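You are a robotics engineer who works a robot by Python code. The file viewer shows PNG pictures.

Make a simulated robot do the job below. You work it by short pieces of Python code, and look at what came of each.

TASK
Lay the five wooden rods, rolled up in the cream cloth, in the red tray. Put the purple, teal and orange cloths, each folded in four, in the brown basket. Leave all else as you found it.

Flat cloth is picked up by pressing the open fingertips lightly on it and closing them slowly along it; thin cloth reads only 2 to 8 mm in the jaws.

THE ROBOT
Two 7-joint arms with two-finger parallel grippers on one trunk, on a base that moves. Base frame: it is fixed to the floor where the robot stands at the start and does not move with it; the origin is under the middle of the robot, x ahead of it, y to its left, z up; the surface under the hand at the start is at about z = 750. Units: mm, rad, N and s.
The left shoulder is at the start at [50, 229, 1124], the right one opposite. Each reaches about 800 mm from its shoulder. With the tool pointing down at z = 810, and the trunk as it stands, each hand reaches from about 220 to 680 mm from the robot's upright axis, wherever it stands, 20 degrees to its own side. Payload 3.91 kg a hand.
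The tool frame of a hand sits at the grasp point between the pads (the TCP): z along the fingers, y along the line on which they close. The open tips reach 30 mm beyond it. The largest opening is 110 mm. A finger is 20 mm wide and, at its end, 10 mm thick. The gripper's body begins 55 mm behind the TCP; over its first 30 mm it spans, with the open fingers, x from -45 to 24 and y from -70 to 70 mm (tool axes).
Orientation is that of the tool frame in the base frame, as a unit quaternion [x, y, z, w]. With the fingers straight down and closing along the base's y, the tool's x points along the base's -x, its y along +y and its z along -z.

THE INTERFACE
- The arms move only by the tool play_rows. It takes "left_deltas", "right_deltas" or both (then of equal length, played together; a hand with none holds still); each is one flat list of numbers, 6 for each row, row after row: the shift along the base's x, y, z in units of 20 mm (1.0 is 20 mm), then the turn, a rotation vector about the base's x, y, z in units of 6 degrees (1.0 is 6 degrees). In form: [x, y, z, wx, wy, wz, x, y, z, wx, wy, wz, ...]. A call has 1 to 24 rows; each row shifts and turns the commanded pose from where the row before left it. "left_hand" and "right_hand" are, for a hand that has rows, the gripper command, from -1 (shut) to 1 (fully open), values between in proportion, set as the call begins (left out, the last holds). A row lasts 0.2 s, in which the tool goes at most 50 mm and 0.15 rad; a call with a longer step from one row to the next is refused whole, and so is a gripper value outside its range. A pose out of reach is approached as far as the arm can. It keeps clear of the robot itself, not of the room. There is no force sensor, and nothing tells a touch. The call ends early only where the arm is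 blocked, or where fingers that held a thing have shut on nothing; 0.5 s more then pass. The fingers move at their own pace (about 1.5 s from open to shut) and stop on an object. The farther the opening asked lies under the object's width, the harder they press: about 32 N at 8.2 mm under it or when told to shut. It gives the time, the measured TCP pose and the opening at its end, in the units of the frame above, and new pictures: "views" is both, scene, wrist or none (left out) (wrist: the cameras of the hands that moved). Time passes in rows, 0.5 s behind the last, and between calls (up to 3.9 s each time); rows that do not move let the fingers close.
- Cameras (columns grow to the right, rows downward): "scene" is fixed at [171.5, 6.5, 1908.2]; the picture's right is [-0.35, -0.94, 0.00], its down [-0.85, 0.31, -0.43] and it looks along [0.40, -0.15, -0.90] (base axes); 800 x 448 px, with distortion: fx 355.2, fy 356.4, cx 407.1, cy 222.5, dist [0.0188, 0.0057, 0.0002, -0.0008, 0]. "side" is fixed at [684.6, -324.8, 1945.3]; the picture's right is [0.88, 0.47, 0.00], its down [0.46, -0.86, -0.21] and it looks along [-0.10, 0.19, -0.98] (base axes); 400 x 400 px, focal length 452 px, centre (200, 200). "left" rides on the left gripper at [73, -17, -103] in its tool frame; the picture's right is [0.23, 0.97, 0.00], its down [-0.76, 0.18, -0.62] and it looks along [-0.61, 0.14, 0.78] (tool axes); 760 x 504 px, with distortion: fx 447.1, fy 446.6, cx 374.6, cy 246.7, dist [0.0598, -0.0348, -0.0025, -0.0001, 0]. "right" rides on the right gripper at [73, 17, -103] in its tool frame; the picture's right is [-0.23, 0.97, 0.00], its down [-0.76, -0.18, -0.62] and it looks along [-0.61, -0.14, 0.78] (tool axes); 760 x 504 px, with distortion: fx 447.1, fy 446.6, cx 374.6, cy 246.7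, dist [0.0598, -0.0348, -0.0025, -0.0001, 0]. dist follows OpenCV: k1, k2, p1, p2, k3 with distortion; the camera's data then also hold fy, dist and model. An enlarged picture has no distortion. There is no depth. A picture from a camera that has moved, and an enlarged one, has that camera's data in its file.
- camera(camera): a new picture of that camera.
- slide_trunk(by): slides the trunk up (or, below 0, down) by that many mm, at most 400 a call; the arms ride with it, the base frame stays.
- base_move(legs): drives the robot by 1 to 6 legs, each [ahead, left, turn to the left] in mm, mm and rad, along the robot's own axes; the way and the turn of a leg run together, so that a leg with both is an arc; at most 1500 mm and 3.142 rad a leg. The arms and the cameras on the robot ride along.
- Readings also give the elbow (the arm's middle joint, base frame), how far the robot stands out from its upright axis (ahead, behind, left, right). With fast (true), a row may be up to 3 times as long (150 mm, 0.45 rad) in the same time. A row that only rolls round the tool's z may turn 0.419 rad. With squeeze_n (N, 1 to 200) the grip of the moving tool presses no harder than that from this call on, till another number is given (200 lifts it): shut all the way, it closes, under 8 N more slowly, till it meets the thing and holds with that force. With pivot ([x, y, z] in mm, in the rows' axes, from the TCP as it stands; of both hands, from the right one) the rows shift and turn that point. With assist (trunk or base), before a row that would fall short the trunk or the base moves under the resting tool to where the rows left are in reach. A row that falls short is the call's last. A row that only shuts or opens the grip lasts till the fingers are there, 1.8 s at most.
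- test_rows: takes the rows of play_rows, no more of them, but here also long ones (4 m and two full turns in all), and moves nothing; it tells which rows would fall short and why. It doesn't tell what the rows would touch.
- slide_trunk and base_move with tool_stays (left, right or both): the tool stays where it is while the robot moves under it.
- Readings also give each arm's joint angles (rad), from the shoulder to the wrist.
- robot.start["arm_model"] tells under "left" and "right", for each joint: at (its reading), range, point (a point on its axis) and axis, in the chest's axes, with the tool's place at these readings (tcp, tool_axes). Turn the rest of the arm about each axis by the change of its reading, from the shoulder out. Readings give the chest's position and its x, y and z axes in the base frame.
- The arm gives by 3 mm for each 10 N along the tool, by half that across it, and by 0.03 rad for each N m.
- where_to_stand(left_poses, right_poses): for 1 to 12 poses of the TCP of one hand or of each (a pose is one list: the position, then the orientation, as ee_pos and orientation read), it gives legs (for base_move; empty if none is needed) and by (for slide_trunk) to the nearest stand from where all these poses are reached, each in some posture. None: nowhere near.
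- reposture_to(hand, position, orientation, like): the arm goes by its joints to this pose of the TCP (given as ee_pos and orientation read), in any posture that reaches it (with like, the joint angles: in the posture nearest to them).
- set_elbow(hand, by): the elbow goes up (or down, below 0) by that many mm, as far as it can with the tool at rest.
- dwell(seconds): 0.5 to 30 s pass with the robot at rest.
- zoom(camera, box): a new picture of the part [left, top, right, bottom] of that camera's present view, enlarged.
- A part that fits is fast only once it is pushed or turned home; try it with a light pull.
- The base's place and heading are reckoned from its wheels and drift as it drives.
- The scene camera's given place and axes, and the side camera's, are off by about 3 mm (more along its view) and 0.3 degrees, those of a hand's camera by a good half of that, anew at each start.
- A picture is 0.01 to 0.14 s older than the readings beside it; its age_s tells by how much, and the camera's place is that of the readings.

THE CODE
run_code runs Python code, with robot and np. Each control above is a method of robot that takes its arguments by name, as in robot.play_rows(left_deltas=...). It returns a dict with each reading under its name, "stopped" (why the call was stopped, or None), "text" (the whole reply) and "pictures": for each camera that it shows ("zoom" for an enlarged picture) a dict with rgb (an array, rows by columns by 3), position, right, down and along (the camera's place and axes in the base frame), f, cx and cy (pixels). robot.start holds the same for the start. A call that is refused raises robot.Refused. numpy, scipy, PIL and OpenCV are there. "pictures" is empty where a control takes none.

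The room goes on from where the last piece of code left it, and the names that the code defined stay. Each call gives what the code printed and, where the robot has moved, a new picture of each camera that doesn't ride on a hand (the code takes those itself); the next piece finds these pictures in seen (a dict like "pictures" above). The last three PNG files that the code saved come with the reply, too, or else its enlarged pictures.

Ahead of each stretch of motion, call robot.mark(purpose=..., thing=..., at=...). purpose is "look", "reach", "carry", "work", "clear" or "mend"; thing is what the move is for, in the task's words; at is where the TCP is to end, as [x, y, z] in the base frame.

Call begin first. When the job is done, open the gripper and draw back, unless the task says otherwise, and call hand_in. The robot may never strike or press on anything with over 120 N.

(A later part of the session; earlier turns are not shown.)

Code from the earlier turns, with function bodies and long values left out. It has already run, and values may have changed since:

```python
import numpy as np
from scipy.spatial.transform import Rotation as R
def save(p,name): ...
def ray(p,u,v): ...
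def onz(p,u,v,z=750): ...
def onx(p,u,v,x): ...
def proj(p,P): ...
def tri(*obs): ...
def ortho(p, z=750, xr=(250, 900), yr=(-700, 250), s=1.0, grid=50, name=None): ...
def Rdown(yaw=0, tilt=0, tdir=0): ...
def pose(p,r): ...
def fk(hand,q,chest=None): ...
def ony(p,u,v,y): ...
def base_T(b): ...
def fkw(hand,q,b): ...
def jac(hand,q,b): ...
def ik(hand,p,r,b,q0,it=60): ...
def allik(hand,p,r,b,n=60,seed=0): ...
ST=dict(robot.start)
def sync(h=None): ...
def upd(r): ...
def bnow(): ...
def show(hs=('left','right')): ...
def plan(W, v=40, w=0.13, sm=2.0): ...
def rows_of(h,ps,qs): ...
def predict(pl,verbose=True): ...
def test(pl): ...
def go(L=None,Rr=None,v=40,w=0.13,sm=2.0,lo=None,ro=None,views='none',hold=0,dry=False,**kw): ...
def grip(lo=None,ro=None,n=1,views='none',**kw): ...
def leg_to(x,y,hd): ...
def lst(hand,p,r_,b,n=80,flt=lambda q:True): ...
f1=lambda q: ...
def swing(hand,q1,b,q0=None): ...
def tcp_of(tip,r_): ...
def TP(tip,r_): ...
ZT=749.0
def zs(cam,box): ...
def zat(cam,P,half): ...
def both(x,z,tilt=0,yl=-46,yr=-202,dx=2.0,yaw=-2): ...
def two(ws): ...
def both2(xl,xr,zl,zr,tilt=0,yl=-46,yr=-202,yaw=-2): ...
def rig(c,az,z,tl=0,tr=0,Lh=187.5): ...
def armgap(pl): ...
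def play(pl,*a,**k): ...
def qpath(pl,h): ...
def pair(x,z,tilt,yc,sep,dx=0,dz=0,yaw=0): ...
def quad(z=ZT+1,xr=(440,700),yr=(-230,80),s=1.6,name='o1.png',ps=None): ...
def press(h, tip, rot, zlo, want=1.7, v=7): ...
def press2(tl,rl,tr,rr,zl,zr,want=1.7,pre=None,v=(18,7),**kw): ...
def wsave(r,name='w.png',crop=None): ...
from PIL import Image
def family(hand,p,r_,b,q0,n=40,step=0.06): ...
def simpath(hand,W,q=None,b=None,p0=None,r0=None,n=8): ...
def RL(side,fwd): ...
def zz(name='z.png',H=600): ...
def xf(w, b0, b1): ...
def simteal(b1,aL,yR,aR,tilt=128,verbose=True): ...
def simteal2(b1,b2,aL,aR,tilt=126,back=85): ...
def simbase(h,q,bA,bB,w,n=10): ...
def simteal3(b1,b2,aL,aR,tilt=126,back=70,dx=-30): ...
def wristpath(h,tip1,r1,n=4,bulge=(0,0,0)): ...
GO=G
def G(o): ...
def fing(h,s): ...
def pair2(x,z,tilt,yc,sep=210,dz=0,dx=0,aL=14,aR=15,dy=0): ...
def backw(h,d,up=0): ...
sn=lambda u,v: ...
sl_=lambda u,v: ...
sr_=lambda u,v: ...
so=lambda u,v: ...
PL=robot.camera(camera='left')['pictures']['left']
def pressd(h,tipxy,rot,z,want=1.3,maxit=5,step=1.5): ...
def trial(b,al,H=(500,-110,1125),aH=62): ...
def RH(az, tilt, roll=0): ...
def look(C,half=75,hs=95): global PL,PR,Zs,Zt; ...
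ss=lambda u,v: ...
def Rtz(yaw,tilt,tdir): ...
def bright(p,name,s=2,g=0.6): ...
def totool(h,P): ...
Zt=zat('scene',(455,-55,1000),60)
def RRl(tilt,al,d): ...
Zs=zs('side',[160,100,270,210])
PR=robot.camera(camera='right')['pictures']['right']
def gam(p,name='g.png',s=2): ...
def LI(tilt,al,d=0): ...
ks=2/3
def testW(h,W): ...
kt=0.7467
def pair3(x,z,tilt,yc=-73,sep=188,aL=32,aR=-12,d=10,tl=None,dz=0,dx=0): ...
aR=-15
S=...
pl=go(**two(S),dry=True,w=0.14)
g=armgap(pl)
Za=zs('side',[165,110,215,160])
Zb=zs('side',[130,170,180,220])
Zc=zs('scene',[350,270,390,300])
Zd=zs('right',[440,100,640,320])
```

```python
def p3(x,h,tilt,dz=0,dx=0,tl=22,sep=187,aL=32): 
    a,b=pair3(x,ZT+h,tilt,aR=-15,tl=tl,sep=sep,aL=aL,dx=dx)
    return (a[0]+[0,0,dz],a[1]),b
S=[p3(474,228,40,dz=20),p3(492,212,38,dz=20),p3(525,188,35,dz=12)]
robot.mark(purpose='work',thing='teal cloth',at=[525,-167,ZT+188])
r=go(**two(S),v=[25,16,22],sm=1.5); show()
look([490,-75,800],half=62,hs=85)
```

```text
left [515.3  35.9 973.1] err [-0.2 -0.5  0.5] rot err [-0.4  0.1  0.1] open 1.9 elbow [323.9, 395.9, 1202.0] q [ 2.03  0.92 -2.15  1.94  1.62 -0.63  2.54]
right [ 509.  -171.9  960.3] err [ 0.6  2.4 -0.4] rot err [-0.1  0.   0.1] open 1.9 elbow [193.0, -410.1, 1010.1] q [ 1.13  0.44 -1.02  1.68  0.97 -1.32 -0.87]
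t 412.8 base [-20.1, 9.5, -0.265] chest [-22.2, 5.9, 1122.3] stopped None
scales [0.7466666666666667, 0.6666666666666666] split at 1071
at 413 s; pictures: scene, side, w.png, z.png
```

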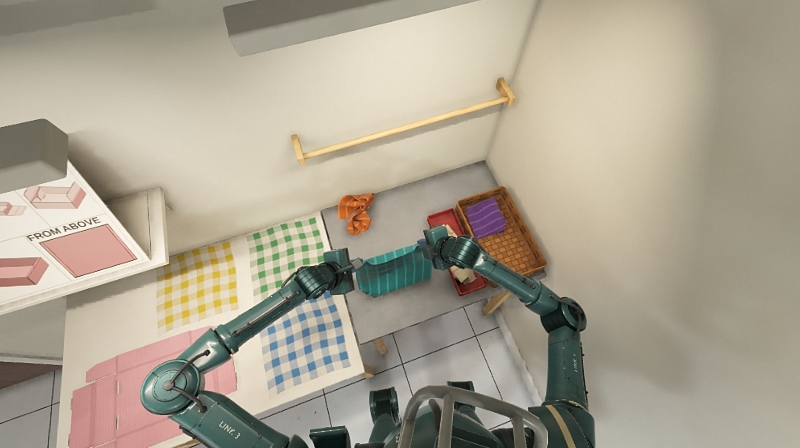

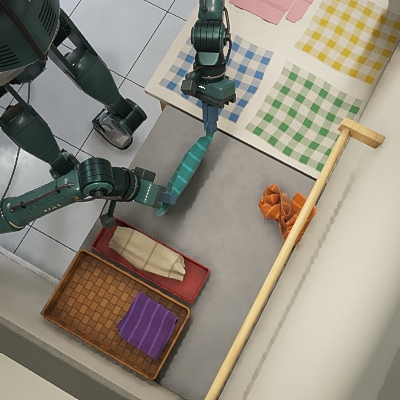

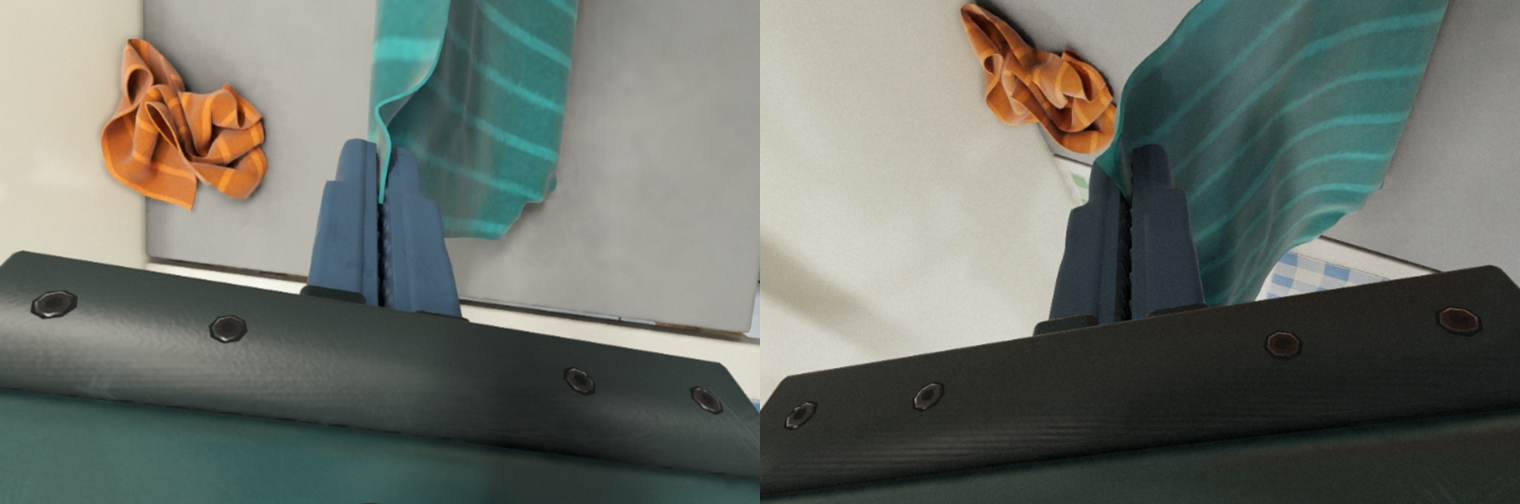

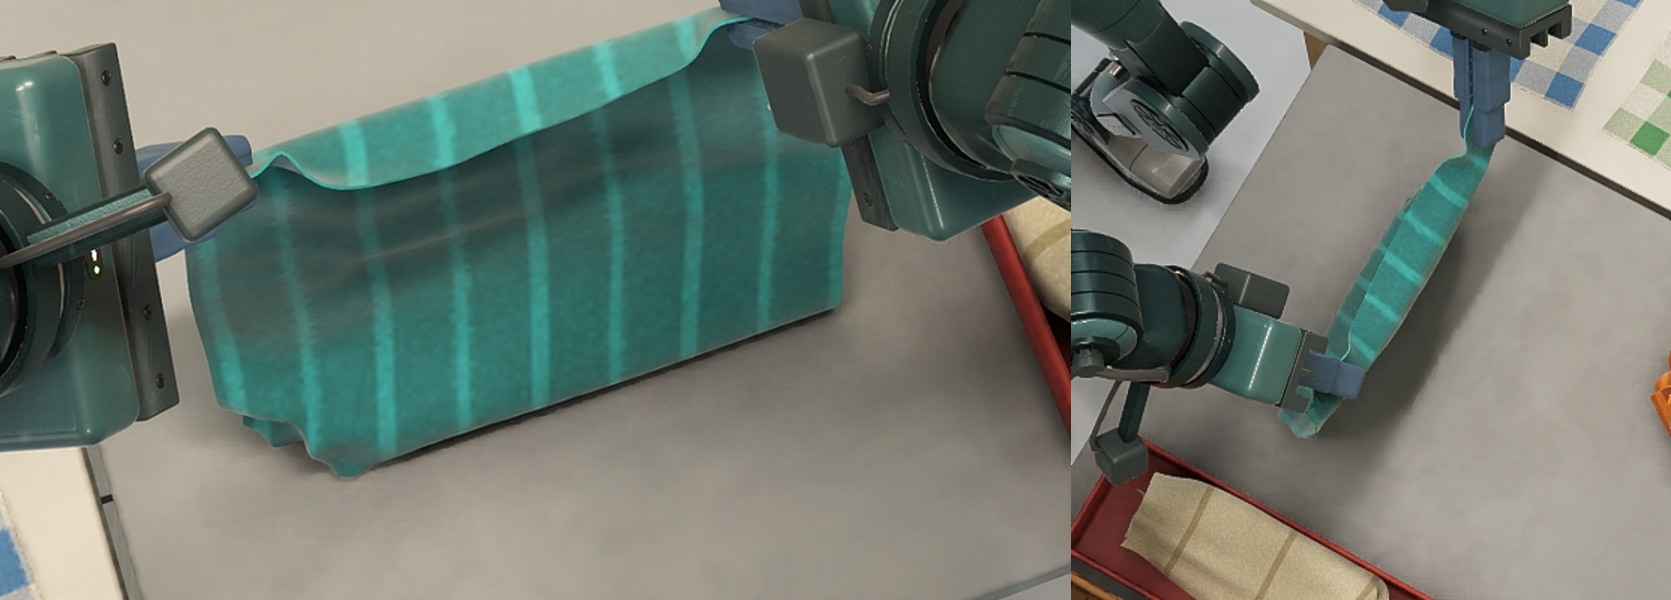

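```python
for uv in [(350,477),(540,408),(838,307),(220,408),(275,446)]: print(uv,onz(Zt,uv[0]*kt,uv[1]*kt,755),onz(Zt,uv[0]*kt,uv[1]*kt,770))
Za=zs('scene',[352,275,397,305]); Zb=zs('scene',[400,262,445,292])
Image.fromarray(np.vstack([Za['rgb'],Zb['rgb']])).save('z.png')
Zd=zs('left',[420,100,620,260]); gam(Zd,'w.png',1.3)
Ze=zs('side',[140,180,190,230]); gam(Ze,'z2.png',2)
```

```text
(350, 477) [464.23  11.66 755.  ] [460.42  11.6  770.  ]
(540, 408) [464.35 -64.44 755.  ] [460.54 -63.52 770.  ]
(838, 307) [ 461.86 -185.77  755.  ] [ 458.08 -183.27  770.  ]
(220, 408) [506.52  49.97 755.  ] [502.17  49.41 770.  ]
(275, 446) [485.31  34.68 755.  ] [481.22  34.32 770.  ]
at 413 s; pictures: z.png, w.png, z2.png
```

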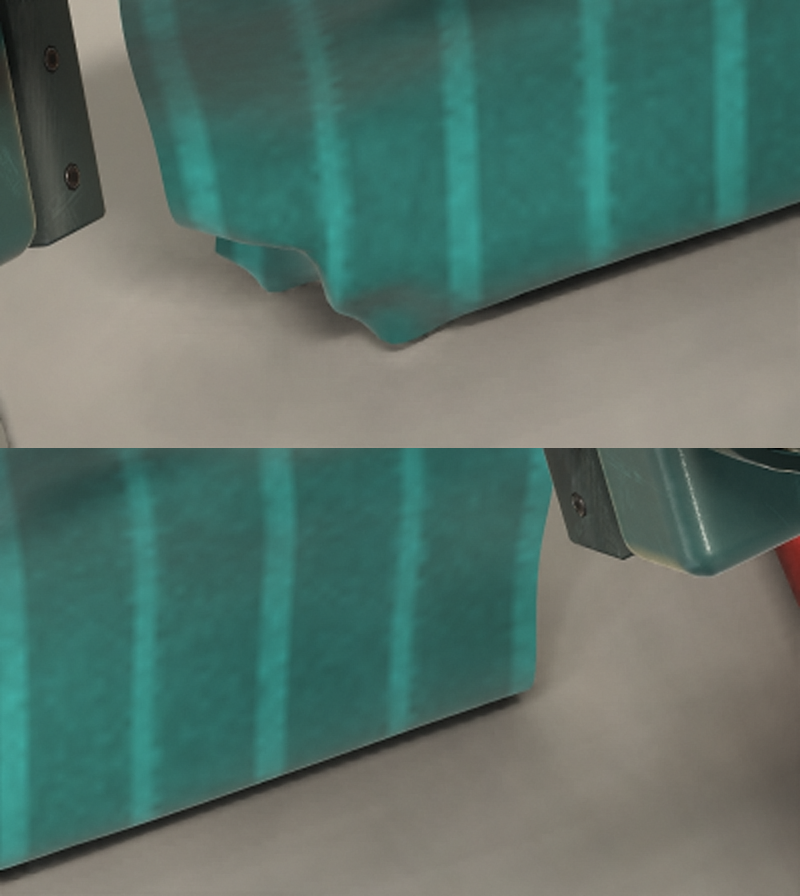

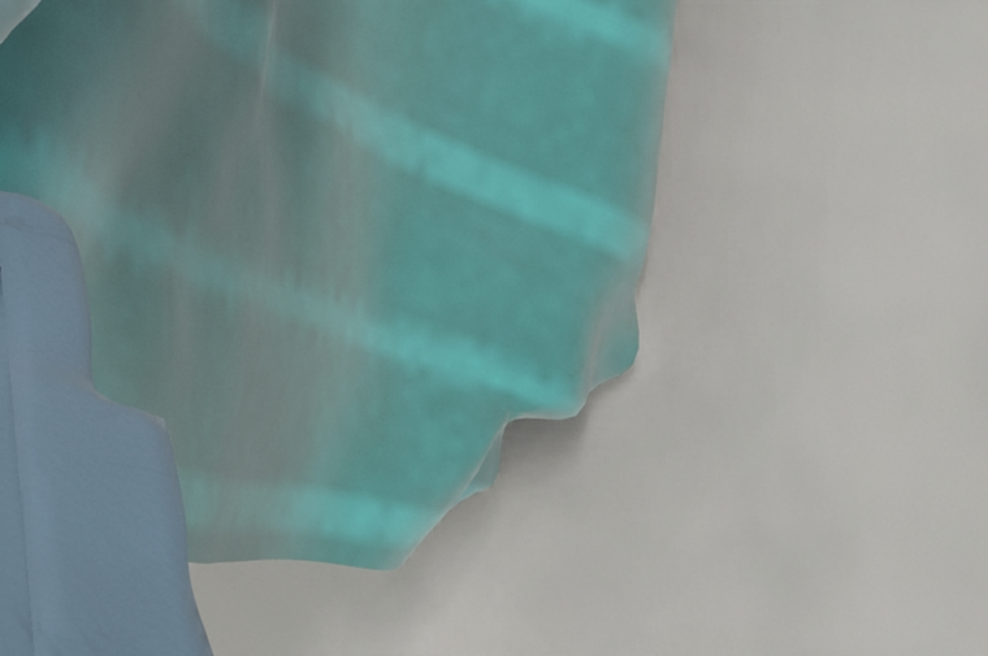

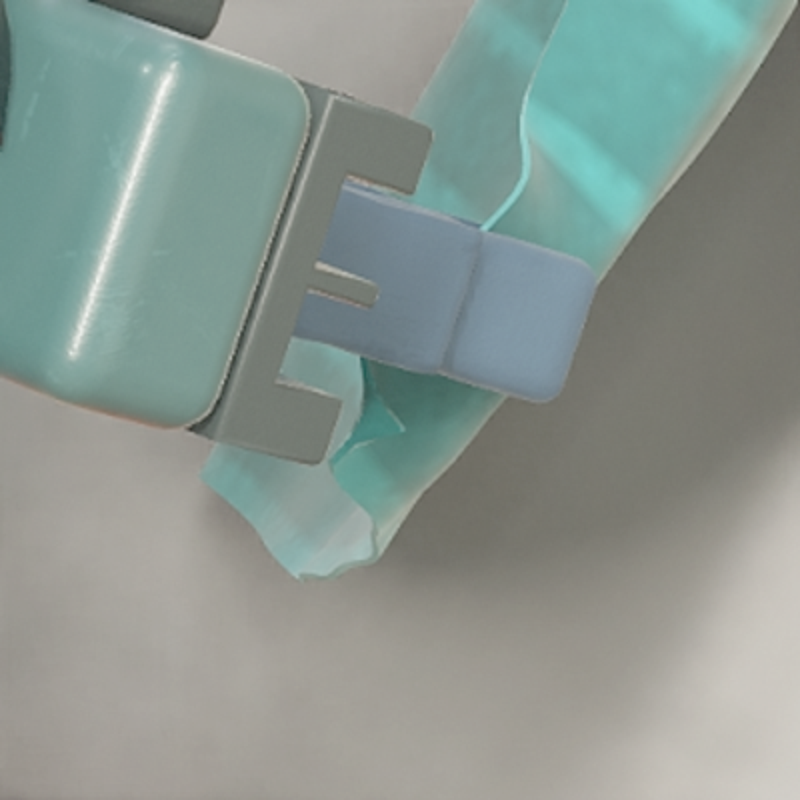

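```python
S=[p3(565,178,32,dz=4),p3(600,148,30,dz=0)]
robot.mark(purpose='work',thing='teal cloth',at=[600,-167,ZT+148])
r=go(**two(S),v=22,sm=1.5); show()
look([520,-75,780],half=62,hs=85)
Za=zs('scene',[352,268,397,298]); Image.fromarray(Za['rgb']).save('z2.png')
```

```text
left [589.3  35.4 921.1] err [-1.2 -1.   0.5] rot err [ 0.1 -0.1 -0.1] open 1.9 elbow [354.9, 360.9, 1169.0] q [ 1.82  0.8  -2.09  1.6   1.8  -0.56  2.22]
right [ 585.5 -172.   920.8] err [-0.   2.3 -1.3] rot err [ 0.3  0.3 -0.1] open 1.9 elbow [230.9, -355.0, 1020.2] q [ 1.19  0.23 -1.04  1.18  1.04 -1.23 -1.11]
t 415.1 base [-20.1, 9.5, -0.265] chest [-22.1, 5.9, 1123.0] stopped None
scales [0.7466666666666667, 0.6666666666666666] split at 1071
at 415 s; pictures: scene, side, w.png, z.png, z2.png
```

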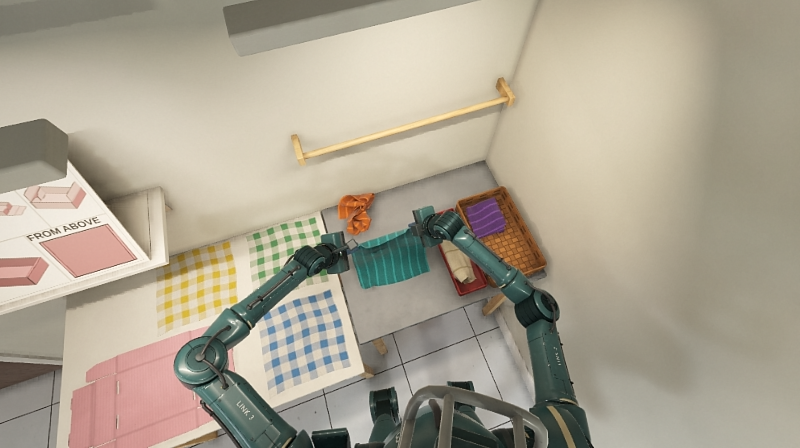

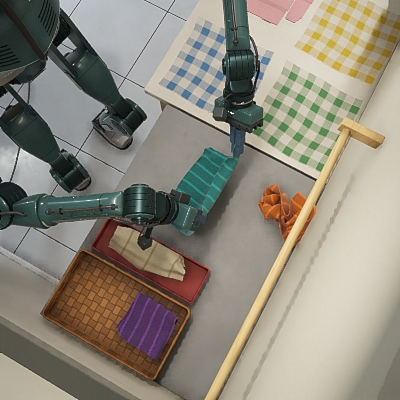

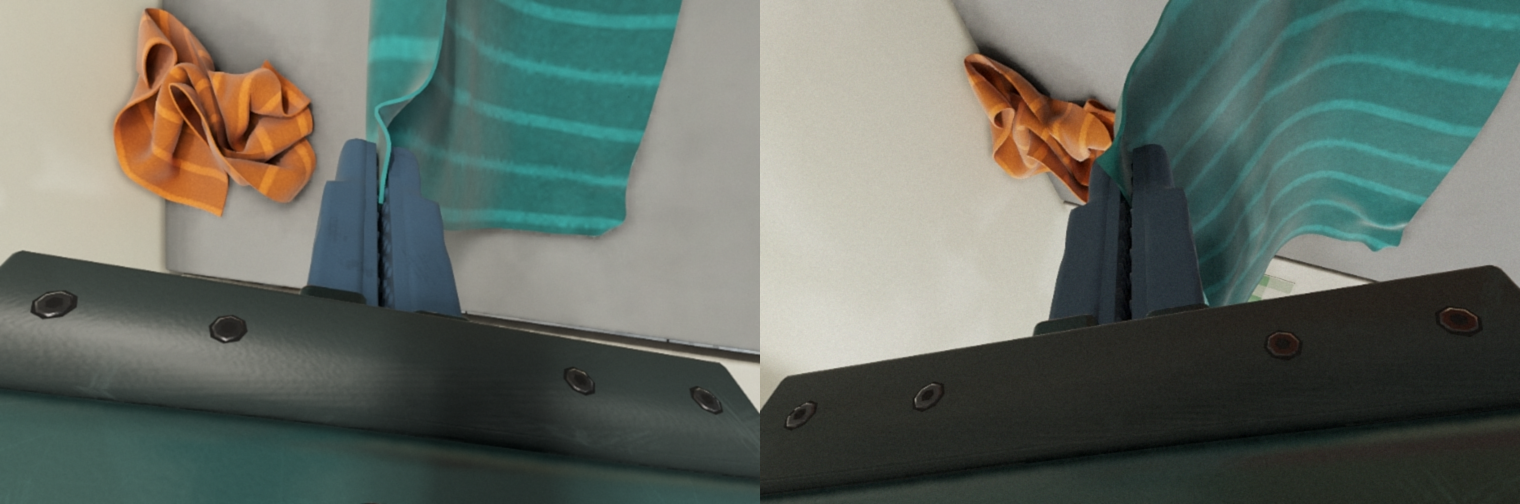

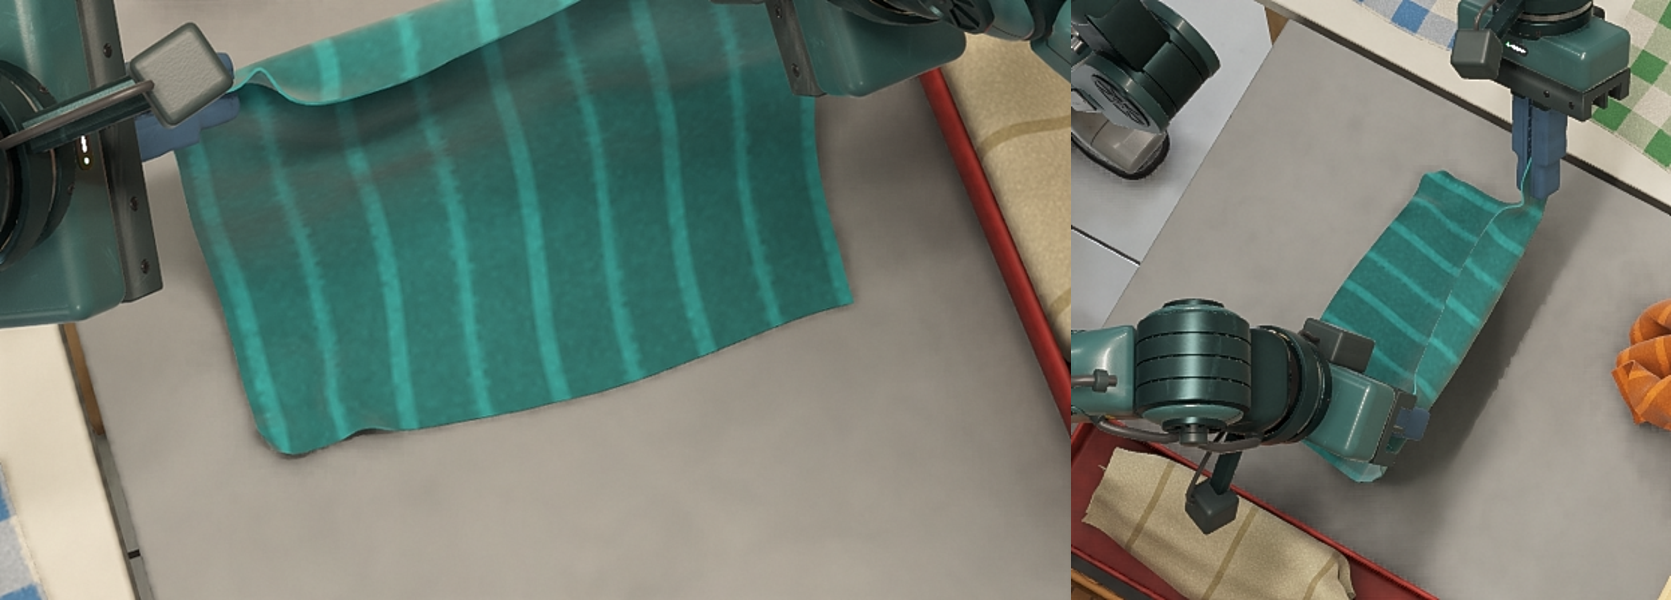

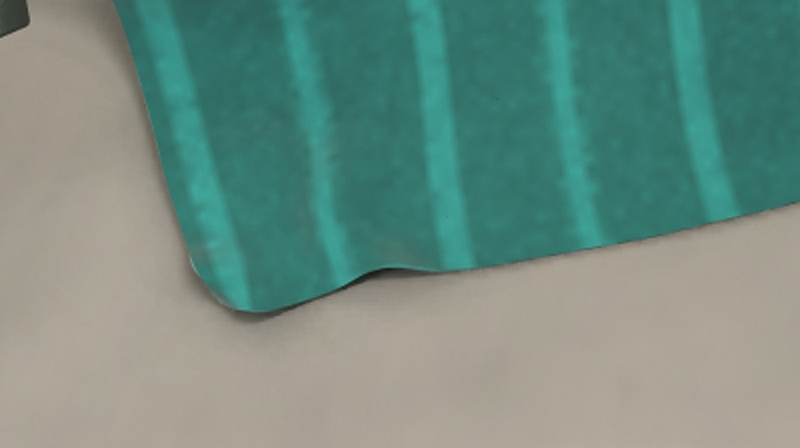

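```python
for uv in [(268,462),(290,456),(560,400),(852,303),(815,120),(200,240)]: print(uv,onz(Zt,uv[0]*kt,uv[1]*kt,752))
# held corners in tool frames
def ontool(h,p,u,v,y=0):
    o,d=ray(p,u,v); r_=R.from_quat(ST[h+'_orientation']); o=r_.inv().apply(o-np.array(ST[h+'_ee_pos'])); d=r_.inv().apply(d)
    return (o+d*(y-o[1])/d[1]).round(1)
Z4=zs('side',[165,205,205,245]); gam(Z4,'z.png',2)
for h in ('left','right'): print(h,(np.array(ST[h+'_ee_pos'])+30*R.from_quat(ST[h+'_orientation']).apply([0,0,1])).round(1))
```

```text
(268, 462) [505.15  42.24 752.  ]
(290, 456) [504.47  33.63 752.  ]
(560, 400) [489.38 -70.96 752.  ]
(852, 303) [ 486.51 -191.46  752.  ]
(815, 120) [ 562.83 -205.94  752.  ]
(200, 240) [599.88  41.17 752.  ]
left [598.8  19.5 897.5]
right [ 599.9 -164.1  895.7]
at 415 s; pictures: z.png
```

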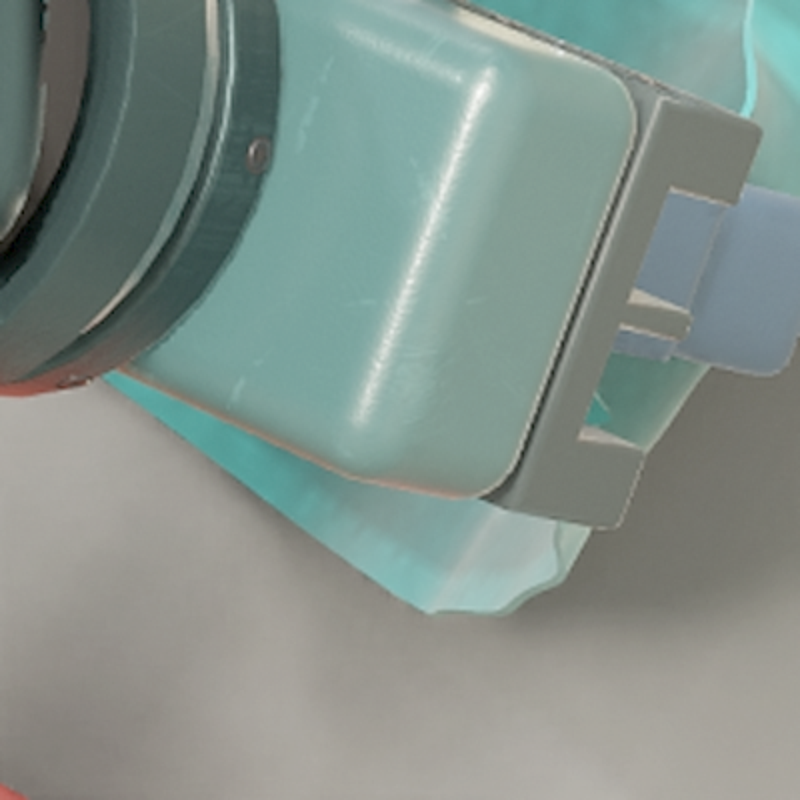

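```python
def pp(xl,yl,xr,yr,h,tilt,tl=22,aL=32,hl=None): return TP([xl,yl,ZT+(h if hl is None else hl)],LI(tl,aL,10)),TP([xr,yr,ZT+h],GO(90,tilt,-15))
S=[pp(650,21,636,-166,100,28,tl=20),pp(628,22,611,-165,95,28,tl=20),pp(586,24,568,-163,82,29,tl=20),pp(551,25,533,-162,54,32),pp(536,26,515,-161,27,34)]
def lowest(w):
    p,r_=w; P=np.array([[x,y,z] for x in (-45,24) for y in (-70,70) for z in (-55,-85)]+[[73+a,b,-103+c] for a in (-20,20) for b in (-37,37) for c in (-20,20)])
    Q=p+r_.apply(P); return Q[Q[:,2].argmin()].round()
f=pp(531,26,510,-161,12,35); print(lowest(f[0]),lowest(f[1]))
pl=go(**two(S),v=[24,20,24,22,16],sm=1.5,dry=True)
testW('left',[s[0] for s in S]+[f[0]])
robot.mark(purpose='work',thing='teal cloth',at=[515,-161,ZT+27])
r=play(pl); show()
look([530,-75,770],half=62,hs=85)
```

```text
[459. 119. 777.] [ 409. -206.  783.]
pred left rows 12 q [ 1.65  0.79 -2.27  1.74  1.15 -0.29  2.8 ] elbow [ 360.  359. 1129.] min y 331.0 max err 0.0
pred right rows 12 q [ 0.87  0.44 -1.14  1.56  0.77 -1.02 -0.91] elbow [ 156. -398.  944.] min y -398.0 max err 0.0
test: every row is in reach
every row is in reach
left [525.3  41.7 799.9] err [-1.2 -0.2  0.3] rot err [-0.2  0.3 -0.3] open 1.9 elbow [350.1, 375.9, 1099.9] q [ 1.51  0.86 -2.06  1.74  1.21 -0.4   2.64]
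right [ 499.7 -166.8  799.5] err [ 0.9  2.  -0.5] rot err [ 0.2  0.2 -0.2] open 1.9 elbow [157.0, -396.9, 944.0] q [ 0.88  0.44 -1.14  1.56  0.77 -1.01 -0.9 ]
t 418.6 base [-20.1, 9.5, -0.265] chest [-22.1, 5.9, 1122.6] stopped None
scales [0.7466666666666667, 0.6666666666666666] split at 1071
at 419 s; pictures: scene, side, w.png, z.png
```

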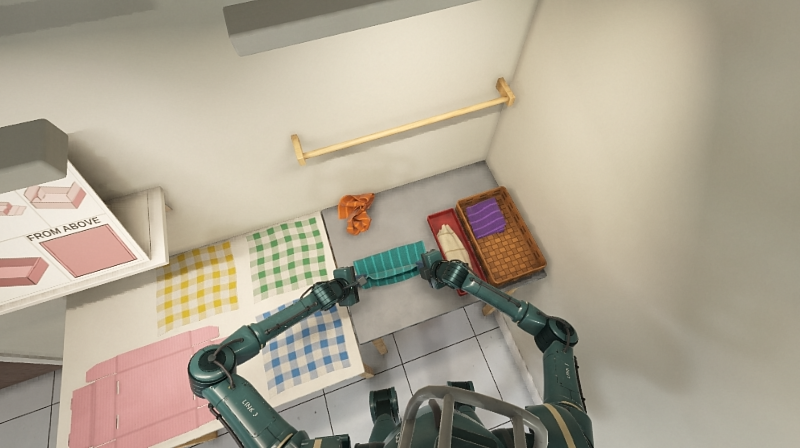

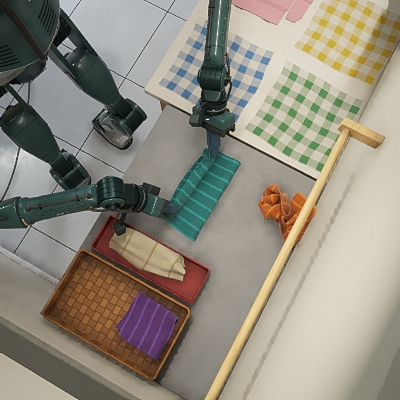

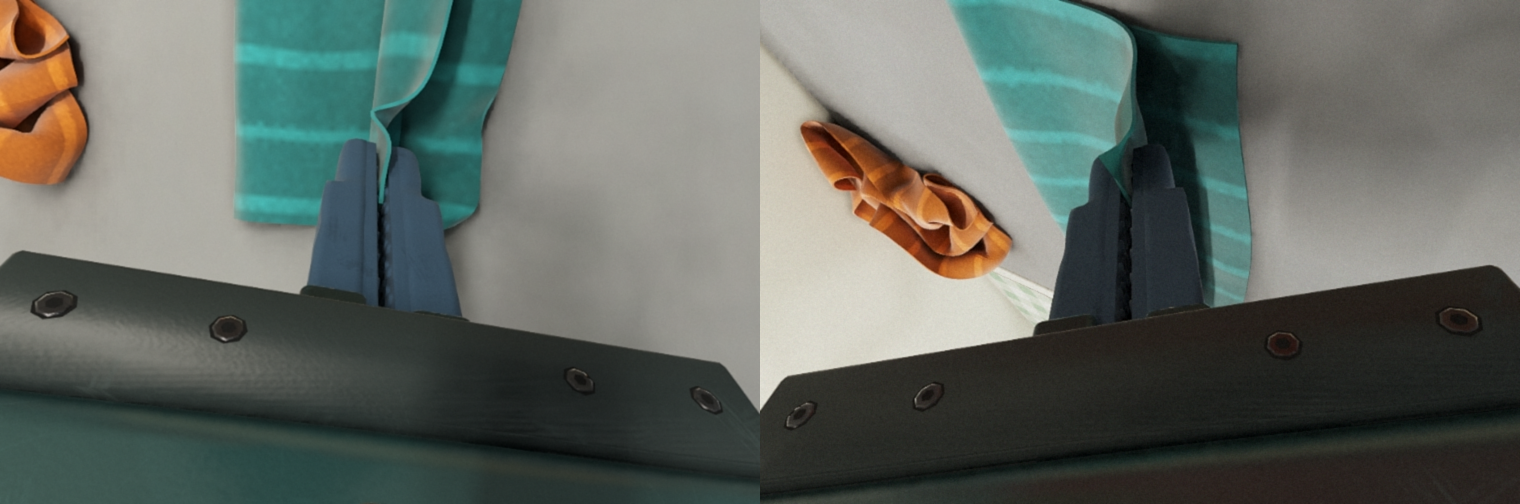

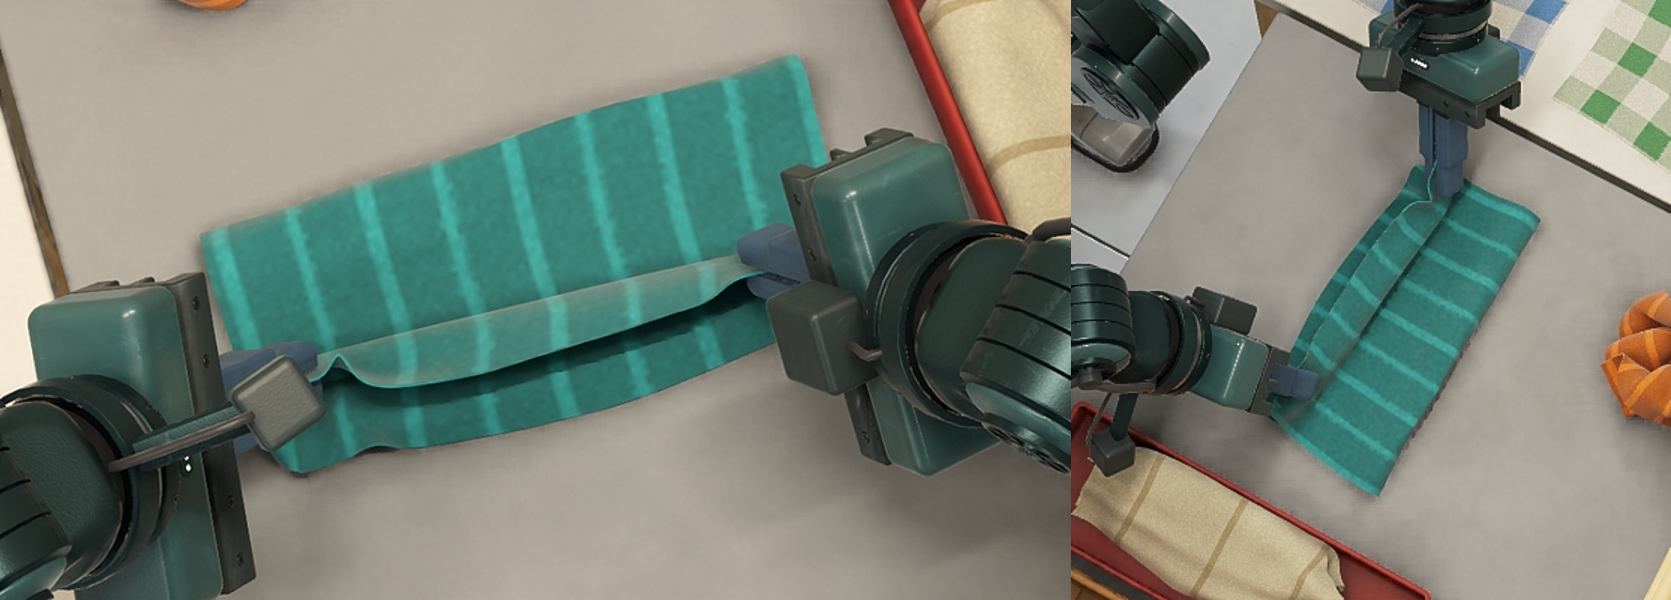

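```python
print('fold',onz(Zt,200*kt,234*kt,756),onz(Zt,520*kt,138*kt,756),onz(Zt,803*kt,54*kt,756))
print('hem',onz(Zt,300*kt,473*kt,753),onz(Zt,570*kt,415*kt,752),onz(Zt,775*kt,345*kt,752))
print('D wrist',onz(PR,1238-760,43,752),'fold wrist',onz(PR,950-760,0,756))
print('T1 wrist',onz(PL,477,210,753),onz(PL,445,230,753),'fold',onz(PL,235,217,756))
print('top hem',tri((Zt,400*kt,387*kt),(Zs,(1395-1071)*ks,220*ks)),onz(Zt,570*kt,348*kt,785))
```

```text
fold [608.87  41.68 756.  ] [603.38 -90.47 756.  ] [ 598.02 -210.38  756.  ]
hem [504.12  33.27 753.  ] [490.06 -71.57 752.  ] [ 488.78 -156.13  752.  ]
D wrist [ 487.59 -194.7   752.  ] fold wrist [ 592.68 -202.35  756.  ]
T1 wrist [502.53  35.46 753.  ] [513.67  43.38 753.  ] fold [604.86  43.39 756.  ]
top hem (array([515.2, -12.2, 780.4]), [0.7, 0.7]) [505.54 -78.03 785.  ]
at 419 s; pictures: none, as the robot has not moved
```

```python
f=pp(531,26,510,-162,12,36,tl=24)
robot.mark(purpose='work',thing='teal cloth',at=[510,-162,ZT+12])
r=go(**two([f]),v=12,sm=1)
r=grip(lo=14,ro=16)
robot.mark(purpose='clear',thing='teal cloth',at=[480,-175,ZT+55])
r=go(L=[backw('left',34),backw('left',60,15)],Rr=[backw('right',32),backw('right',55,12)],v=22,sm=1.5); show()
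look([545,-75,760],half=62,hs=85)
```

```text
left [499.   73.7 846. ] err [-1.   0.   0.3] rot err [-0.1 -0.1 -0.2] open 13.9 elbow [314.0, 424.0, 1111.0] q [ 1.56  1.06 -1.99  1.96  1.14 -0.52  2.64]
right [ 462.4 -181.4  838.6] err [ 0.7  2.6 -0.8] rot err [0.3 0.3 0.1] open 15.9 elbow [132.0, -429.9, 951.9] q [ 0.86  0.57 -1.1   1.8   0.77 -1.09 -0.83]
t 422.3 base [-20.1, 9.5, -0.265] chest [-22.3, 6.0, 1121.2] stopped None
scales [0.7466666666666667, 0.6666666666666666] split at 1071
at 422 s; pictures: scene, side, w.png, z.png
```

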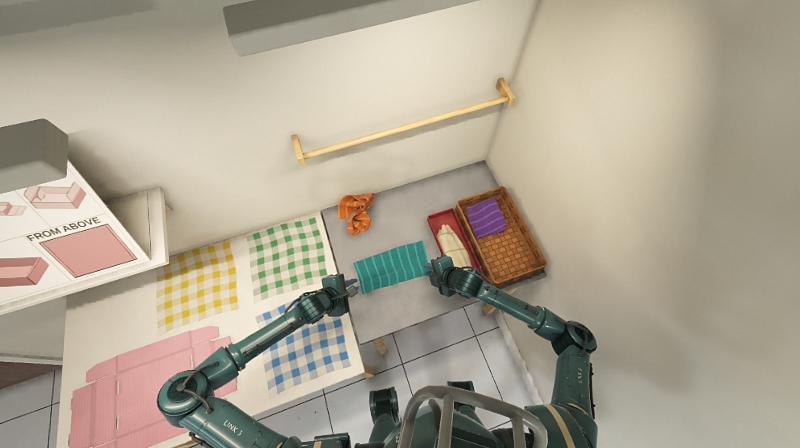

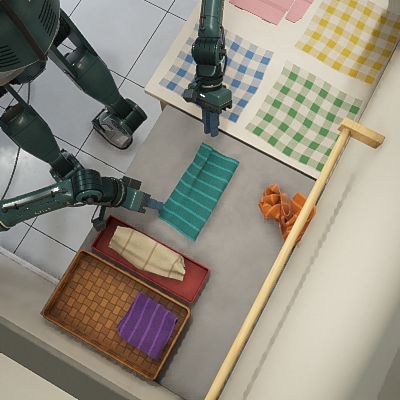

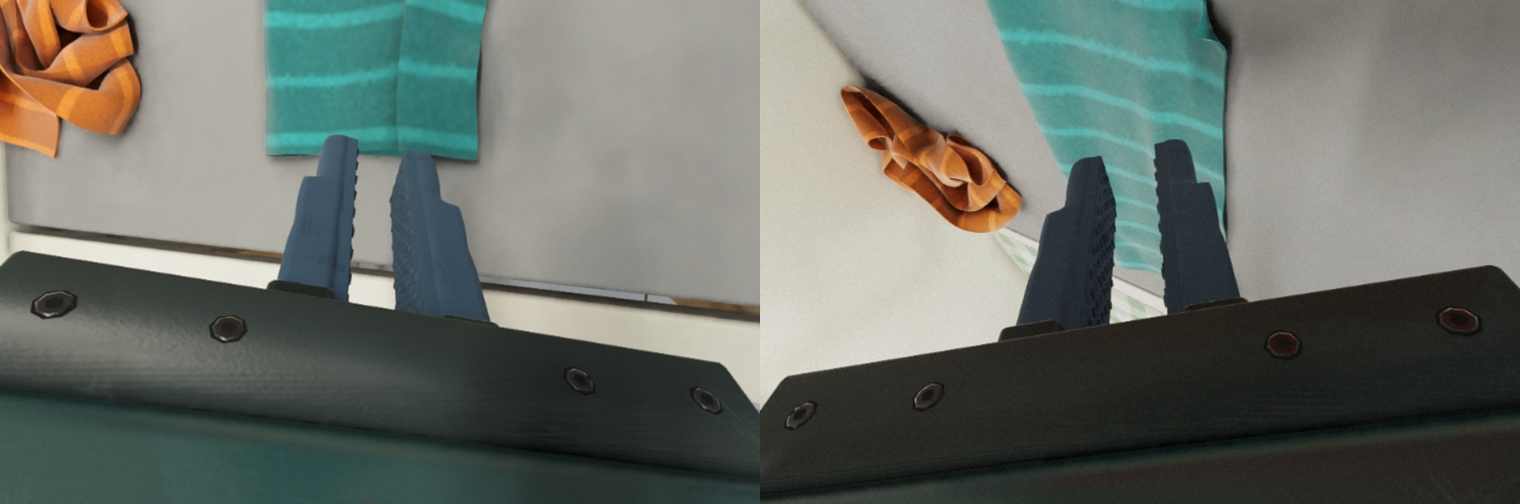

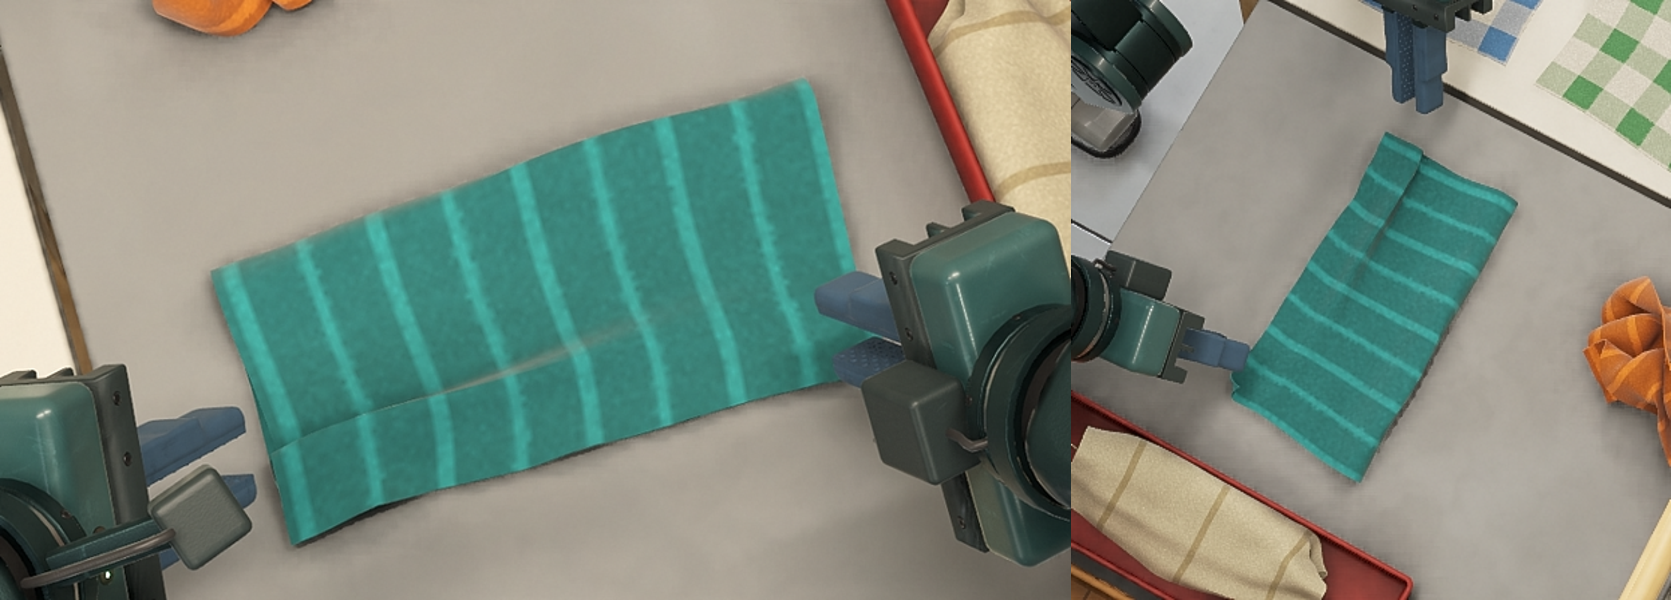

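```python
for n,uv in [('foldL',(212,272)),('pleatL',(270,455)),('cornerL',(293,545)),('hem',(450,488)),('hem',(670,425)),('hem',(835,380)),('foldM',(520,163)),('foldR',(810,78)),('sideR',(853,268))]: print(n,onz(Zt,uv[0]*kt,uv[1]*kt,755))
print('sideR',onz(Zs,(1232-1071)*ks,395*ks,755),onz(Zs,(1360-1071)*ks,482*ks,755),onz(Zs,(1386-1071)*ks,132*ks,755),onz(Zs,(1518-1071)*ks,203*ks,755))
Z4=zs('left',[250,40,510,200]); gam(Z4,'w.png',1.5)
Z5=zs('side',[192,135,232,175]); Z6=zs('side',[150,195,190,235]); Image.fromarray(np.hstack([Z5['rgb'],Z6['rgb']])).resize((1600,800)).save('z.png')
```

```text
foldL [603.82  41.75 755.  ]
pleatL [524.99  41.92 755.  ]
cornerL [488.43  43.97 755.  ]
hem [488.72 -19.06 755.  ]
hem [ 482.82 -106.78  755.  ]
hem [ 477.48 -173.29  755.  ]
foldM [605.18 -87.57 755.  ]
foldR [ 599.26 -210.39  755.  ]
sideR [ 517.65 -196.8   755.  ]
sideR [ 485.65 -188.53  755.  ] [ 602.58 -200.76  755.  ] [489.18  51.77 755.  ] [607.17  49.17 755.  ]
at 422 s; pictures: w.png, z.png
```

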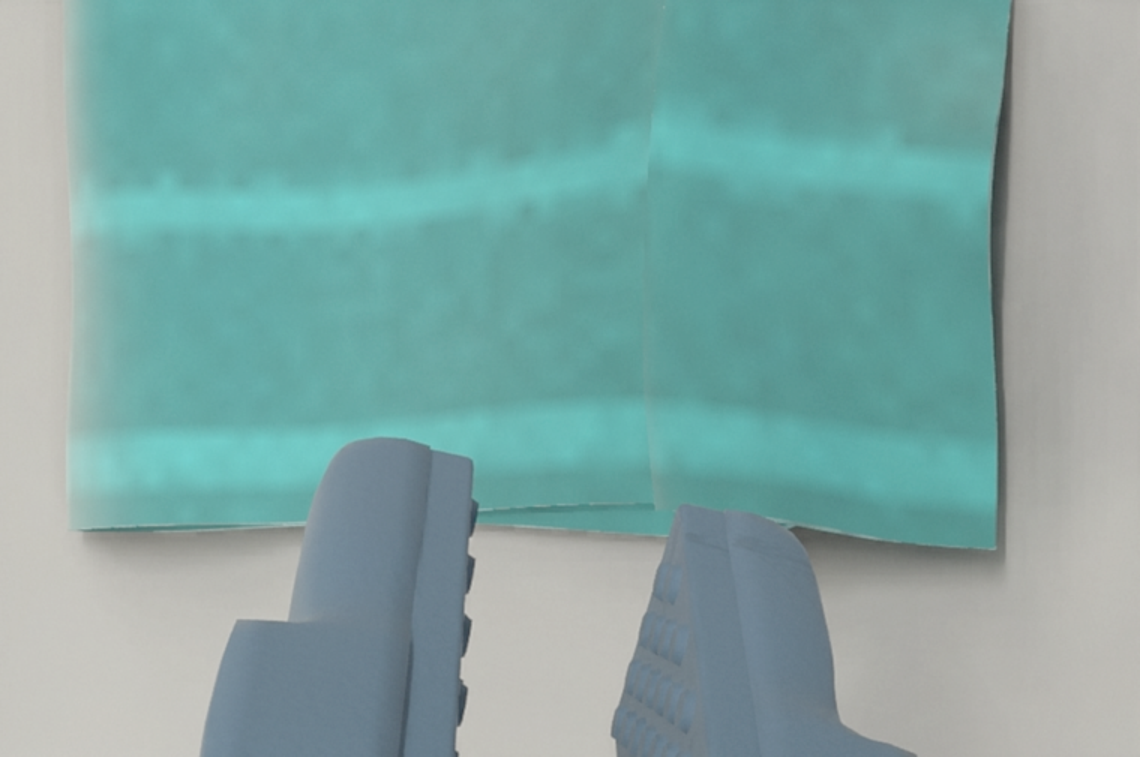

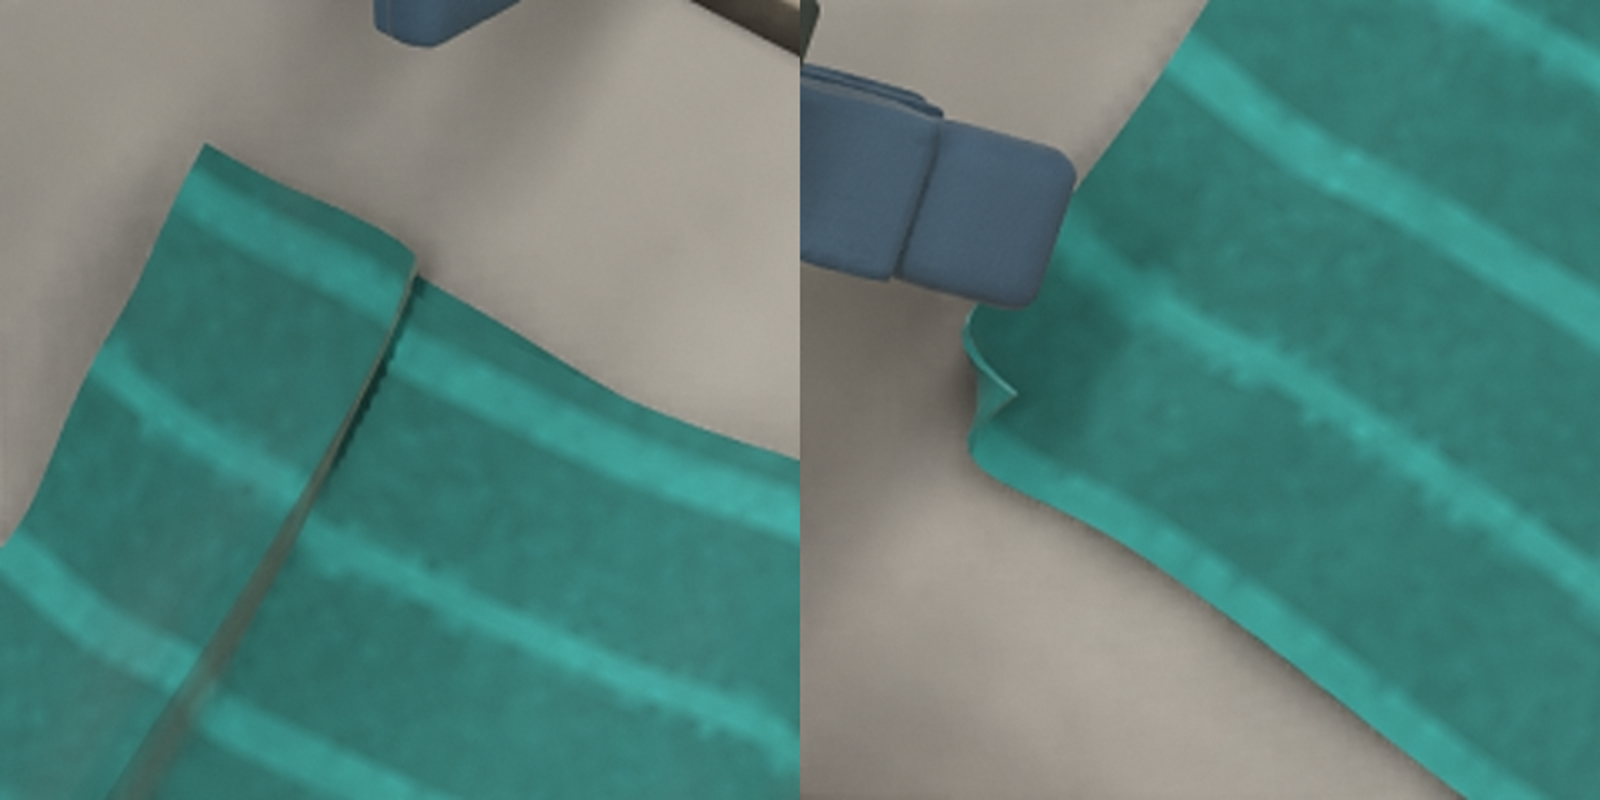

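```python
Ot=zat('scene',[765,-20,765],26); Os=zat('side',[765,-20,765],38)
print(Ot['rgb'].shape,Os['rgb'].shape)
Image.fromarray(Ot['rgb']).resize((1600,896)).save('a.png'); Image.fromarray(Os['rgb']).resize((1000,1000)).save('b.png')
OL=zs('left',[0,0,240,170]); OR=zs('right',[60,70,300,240])
Image.fromarray(np.hstack([OL['rgb'],OR['rgb']])).save('c.png')
```

```text
(448, 800, 3) (400, 400, 3)
at 422 s; pictures: a.png, b.png, c.png
```

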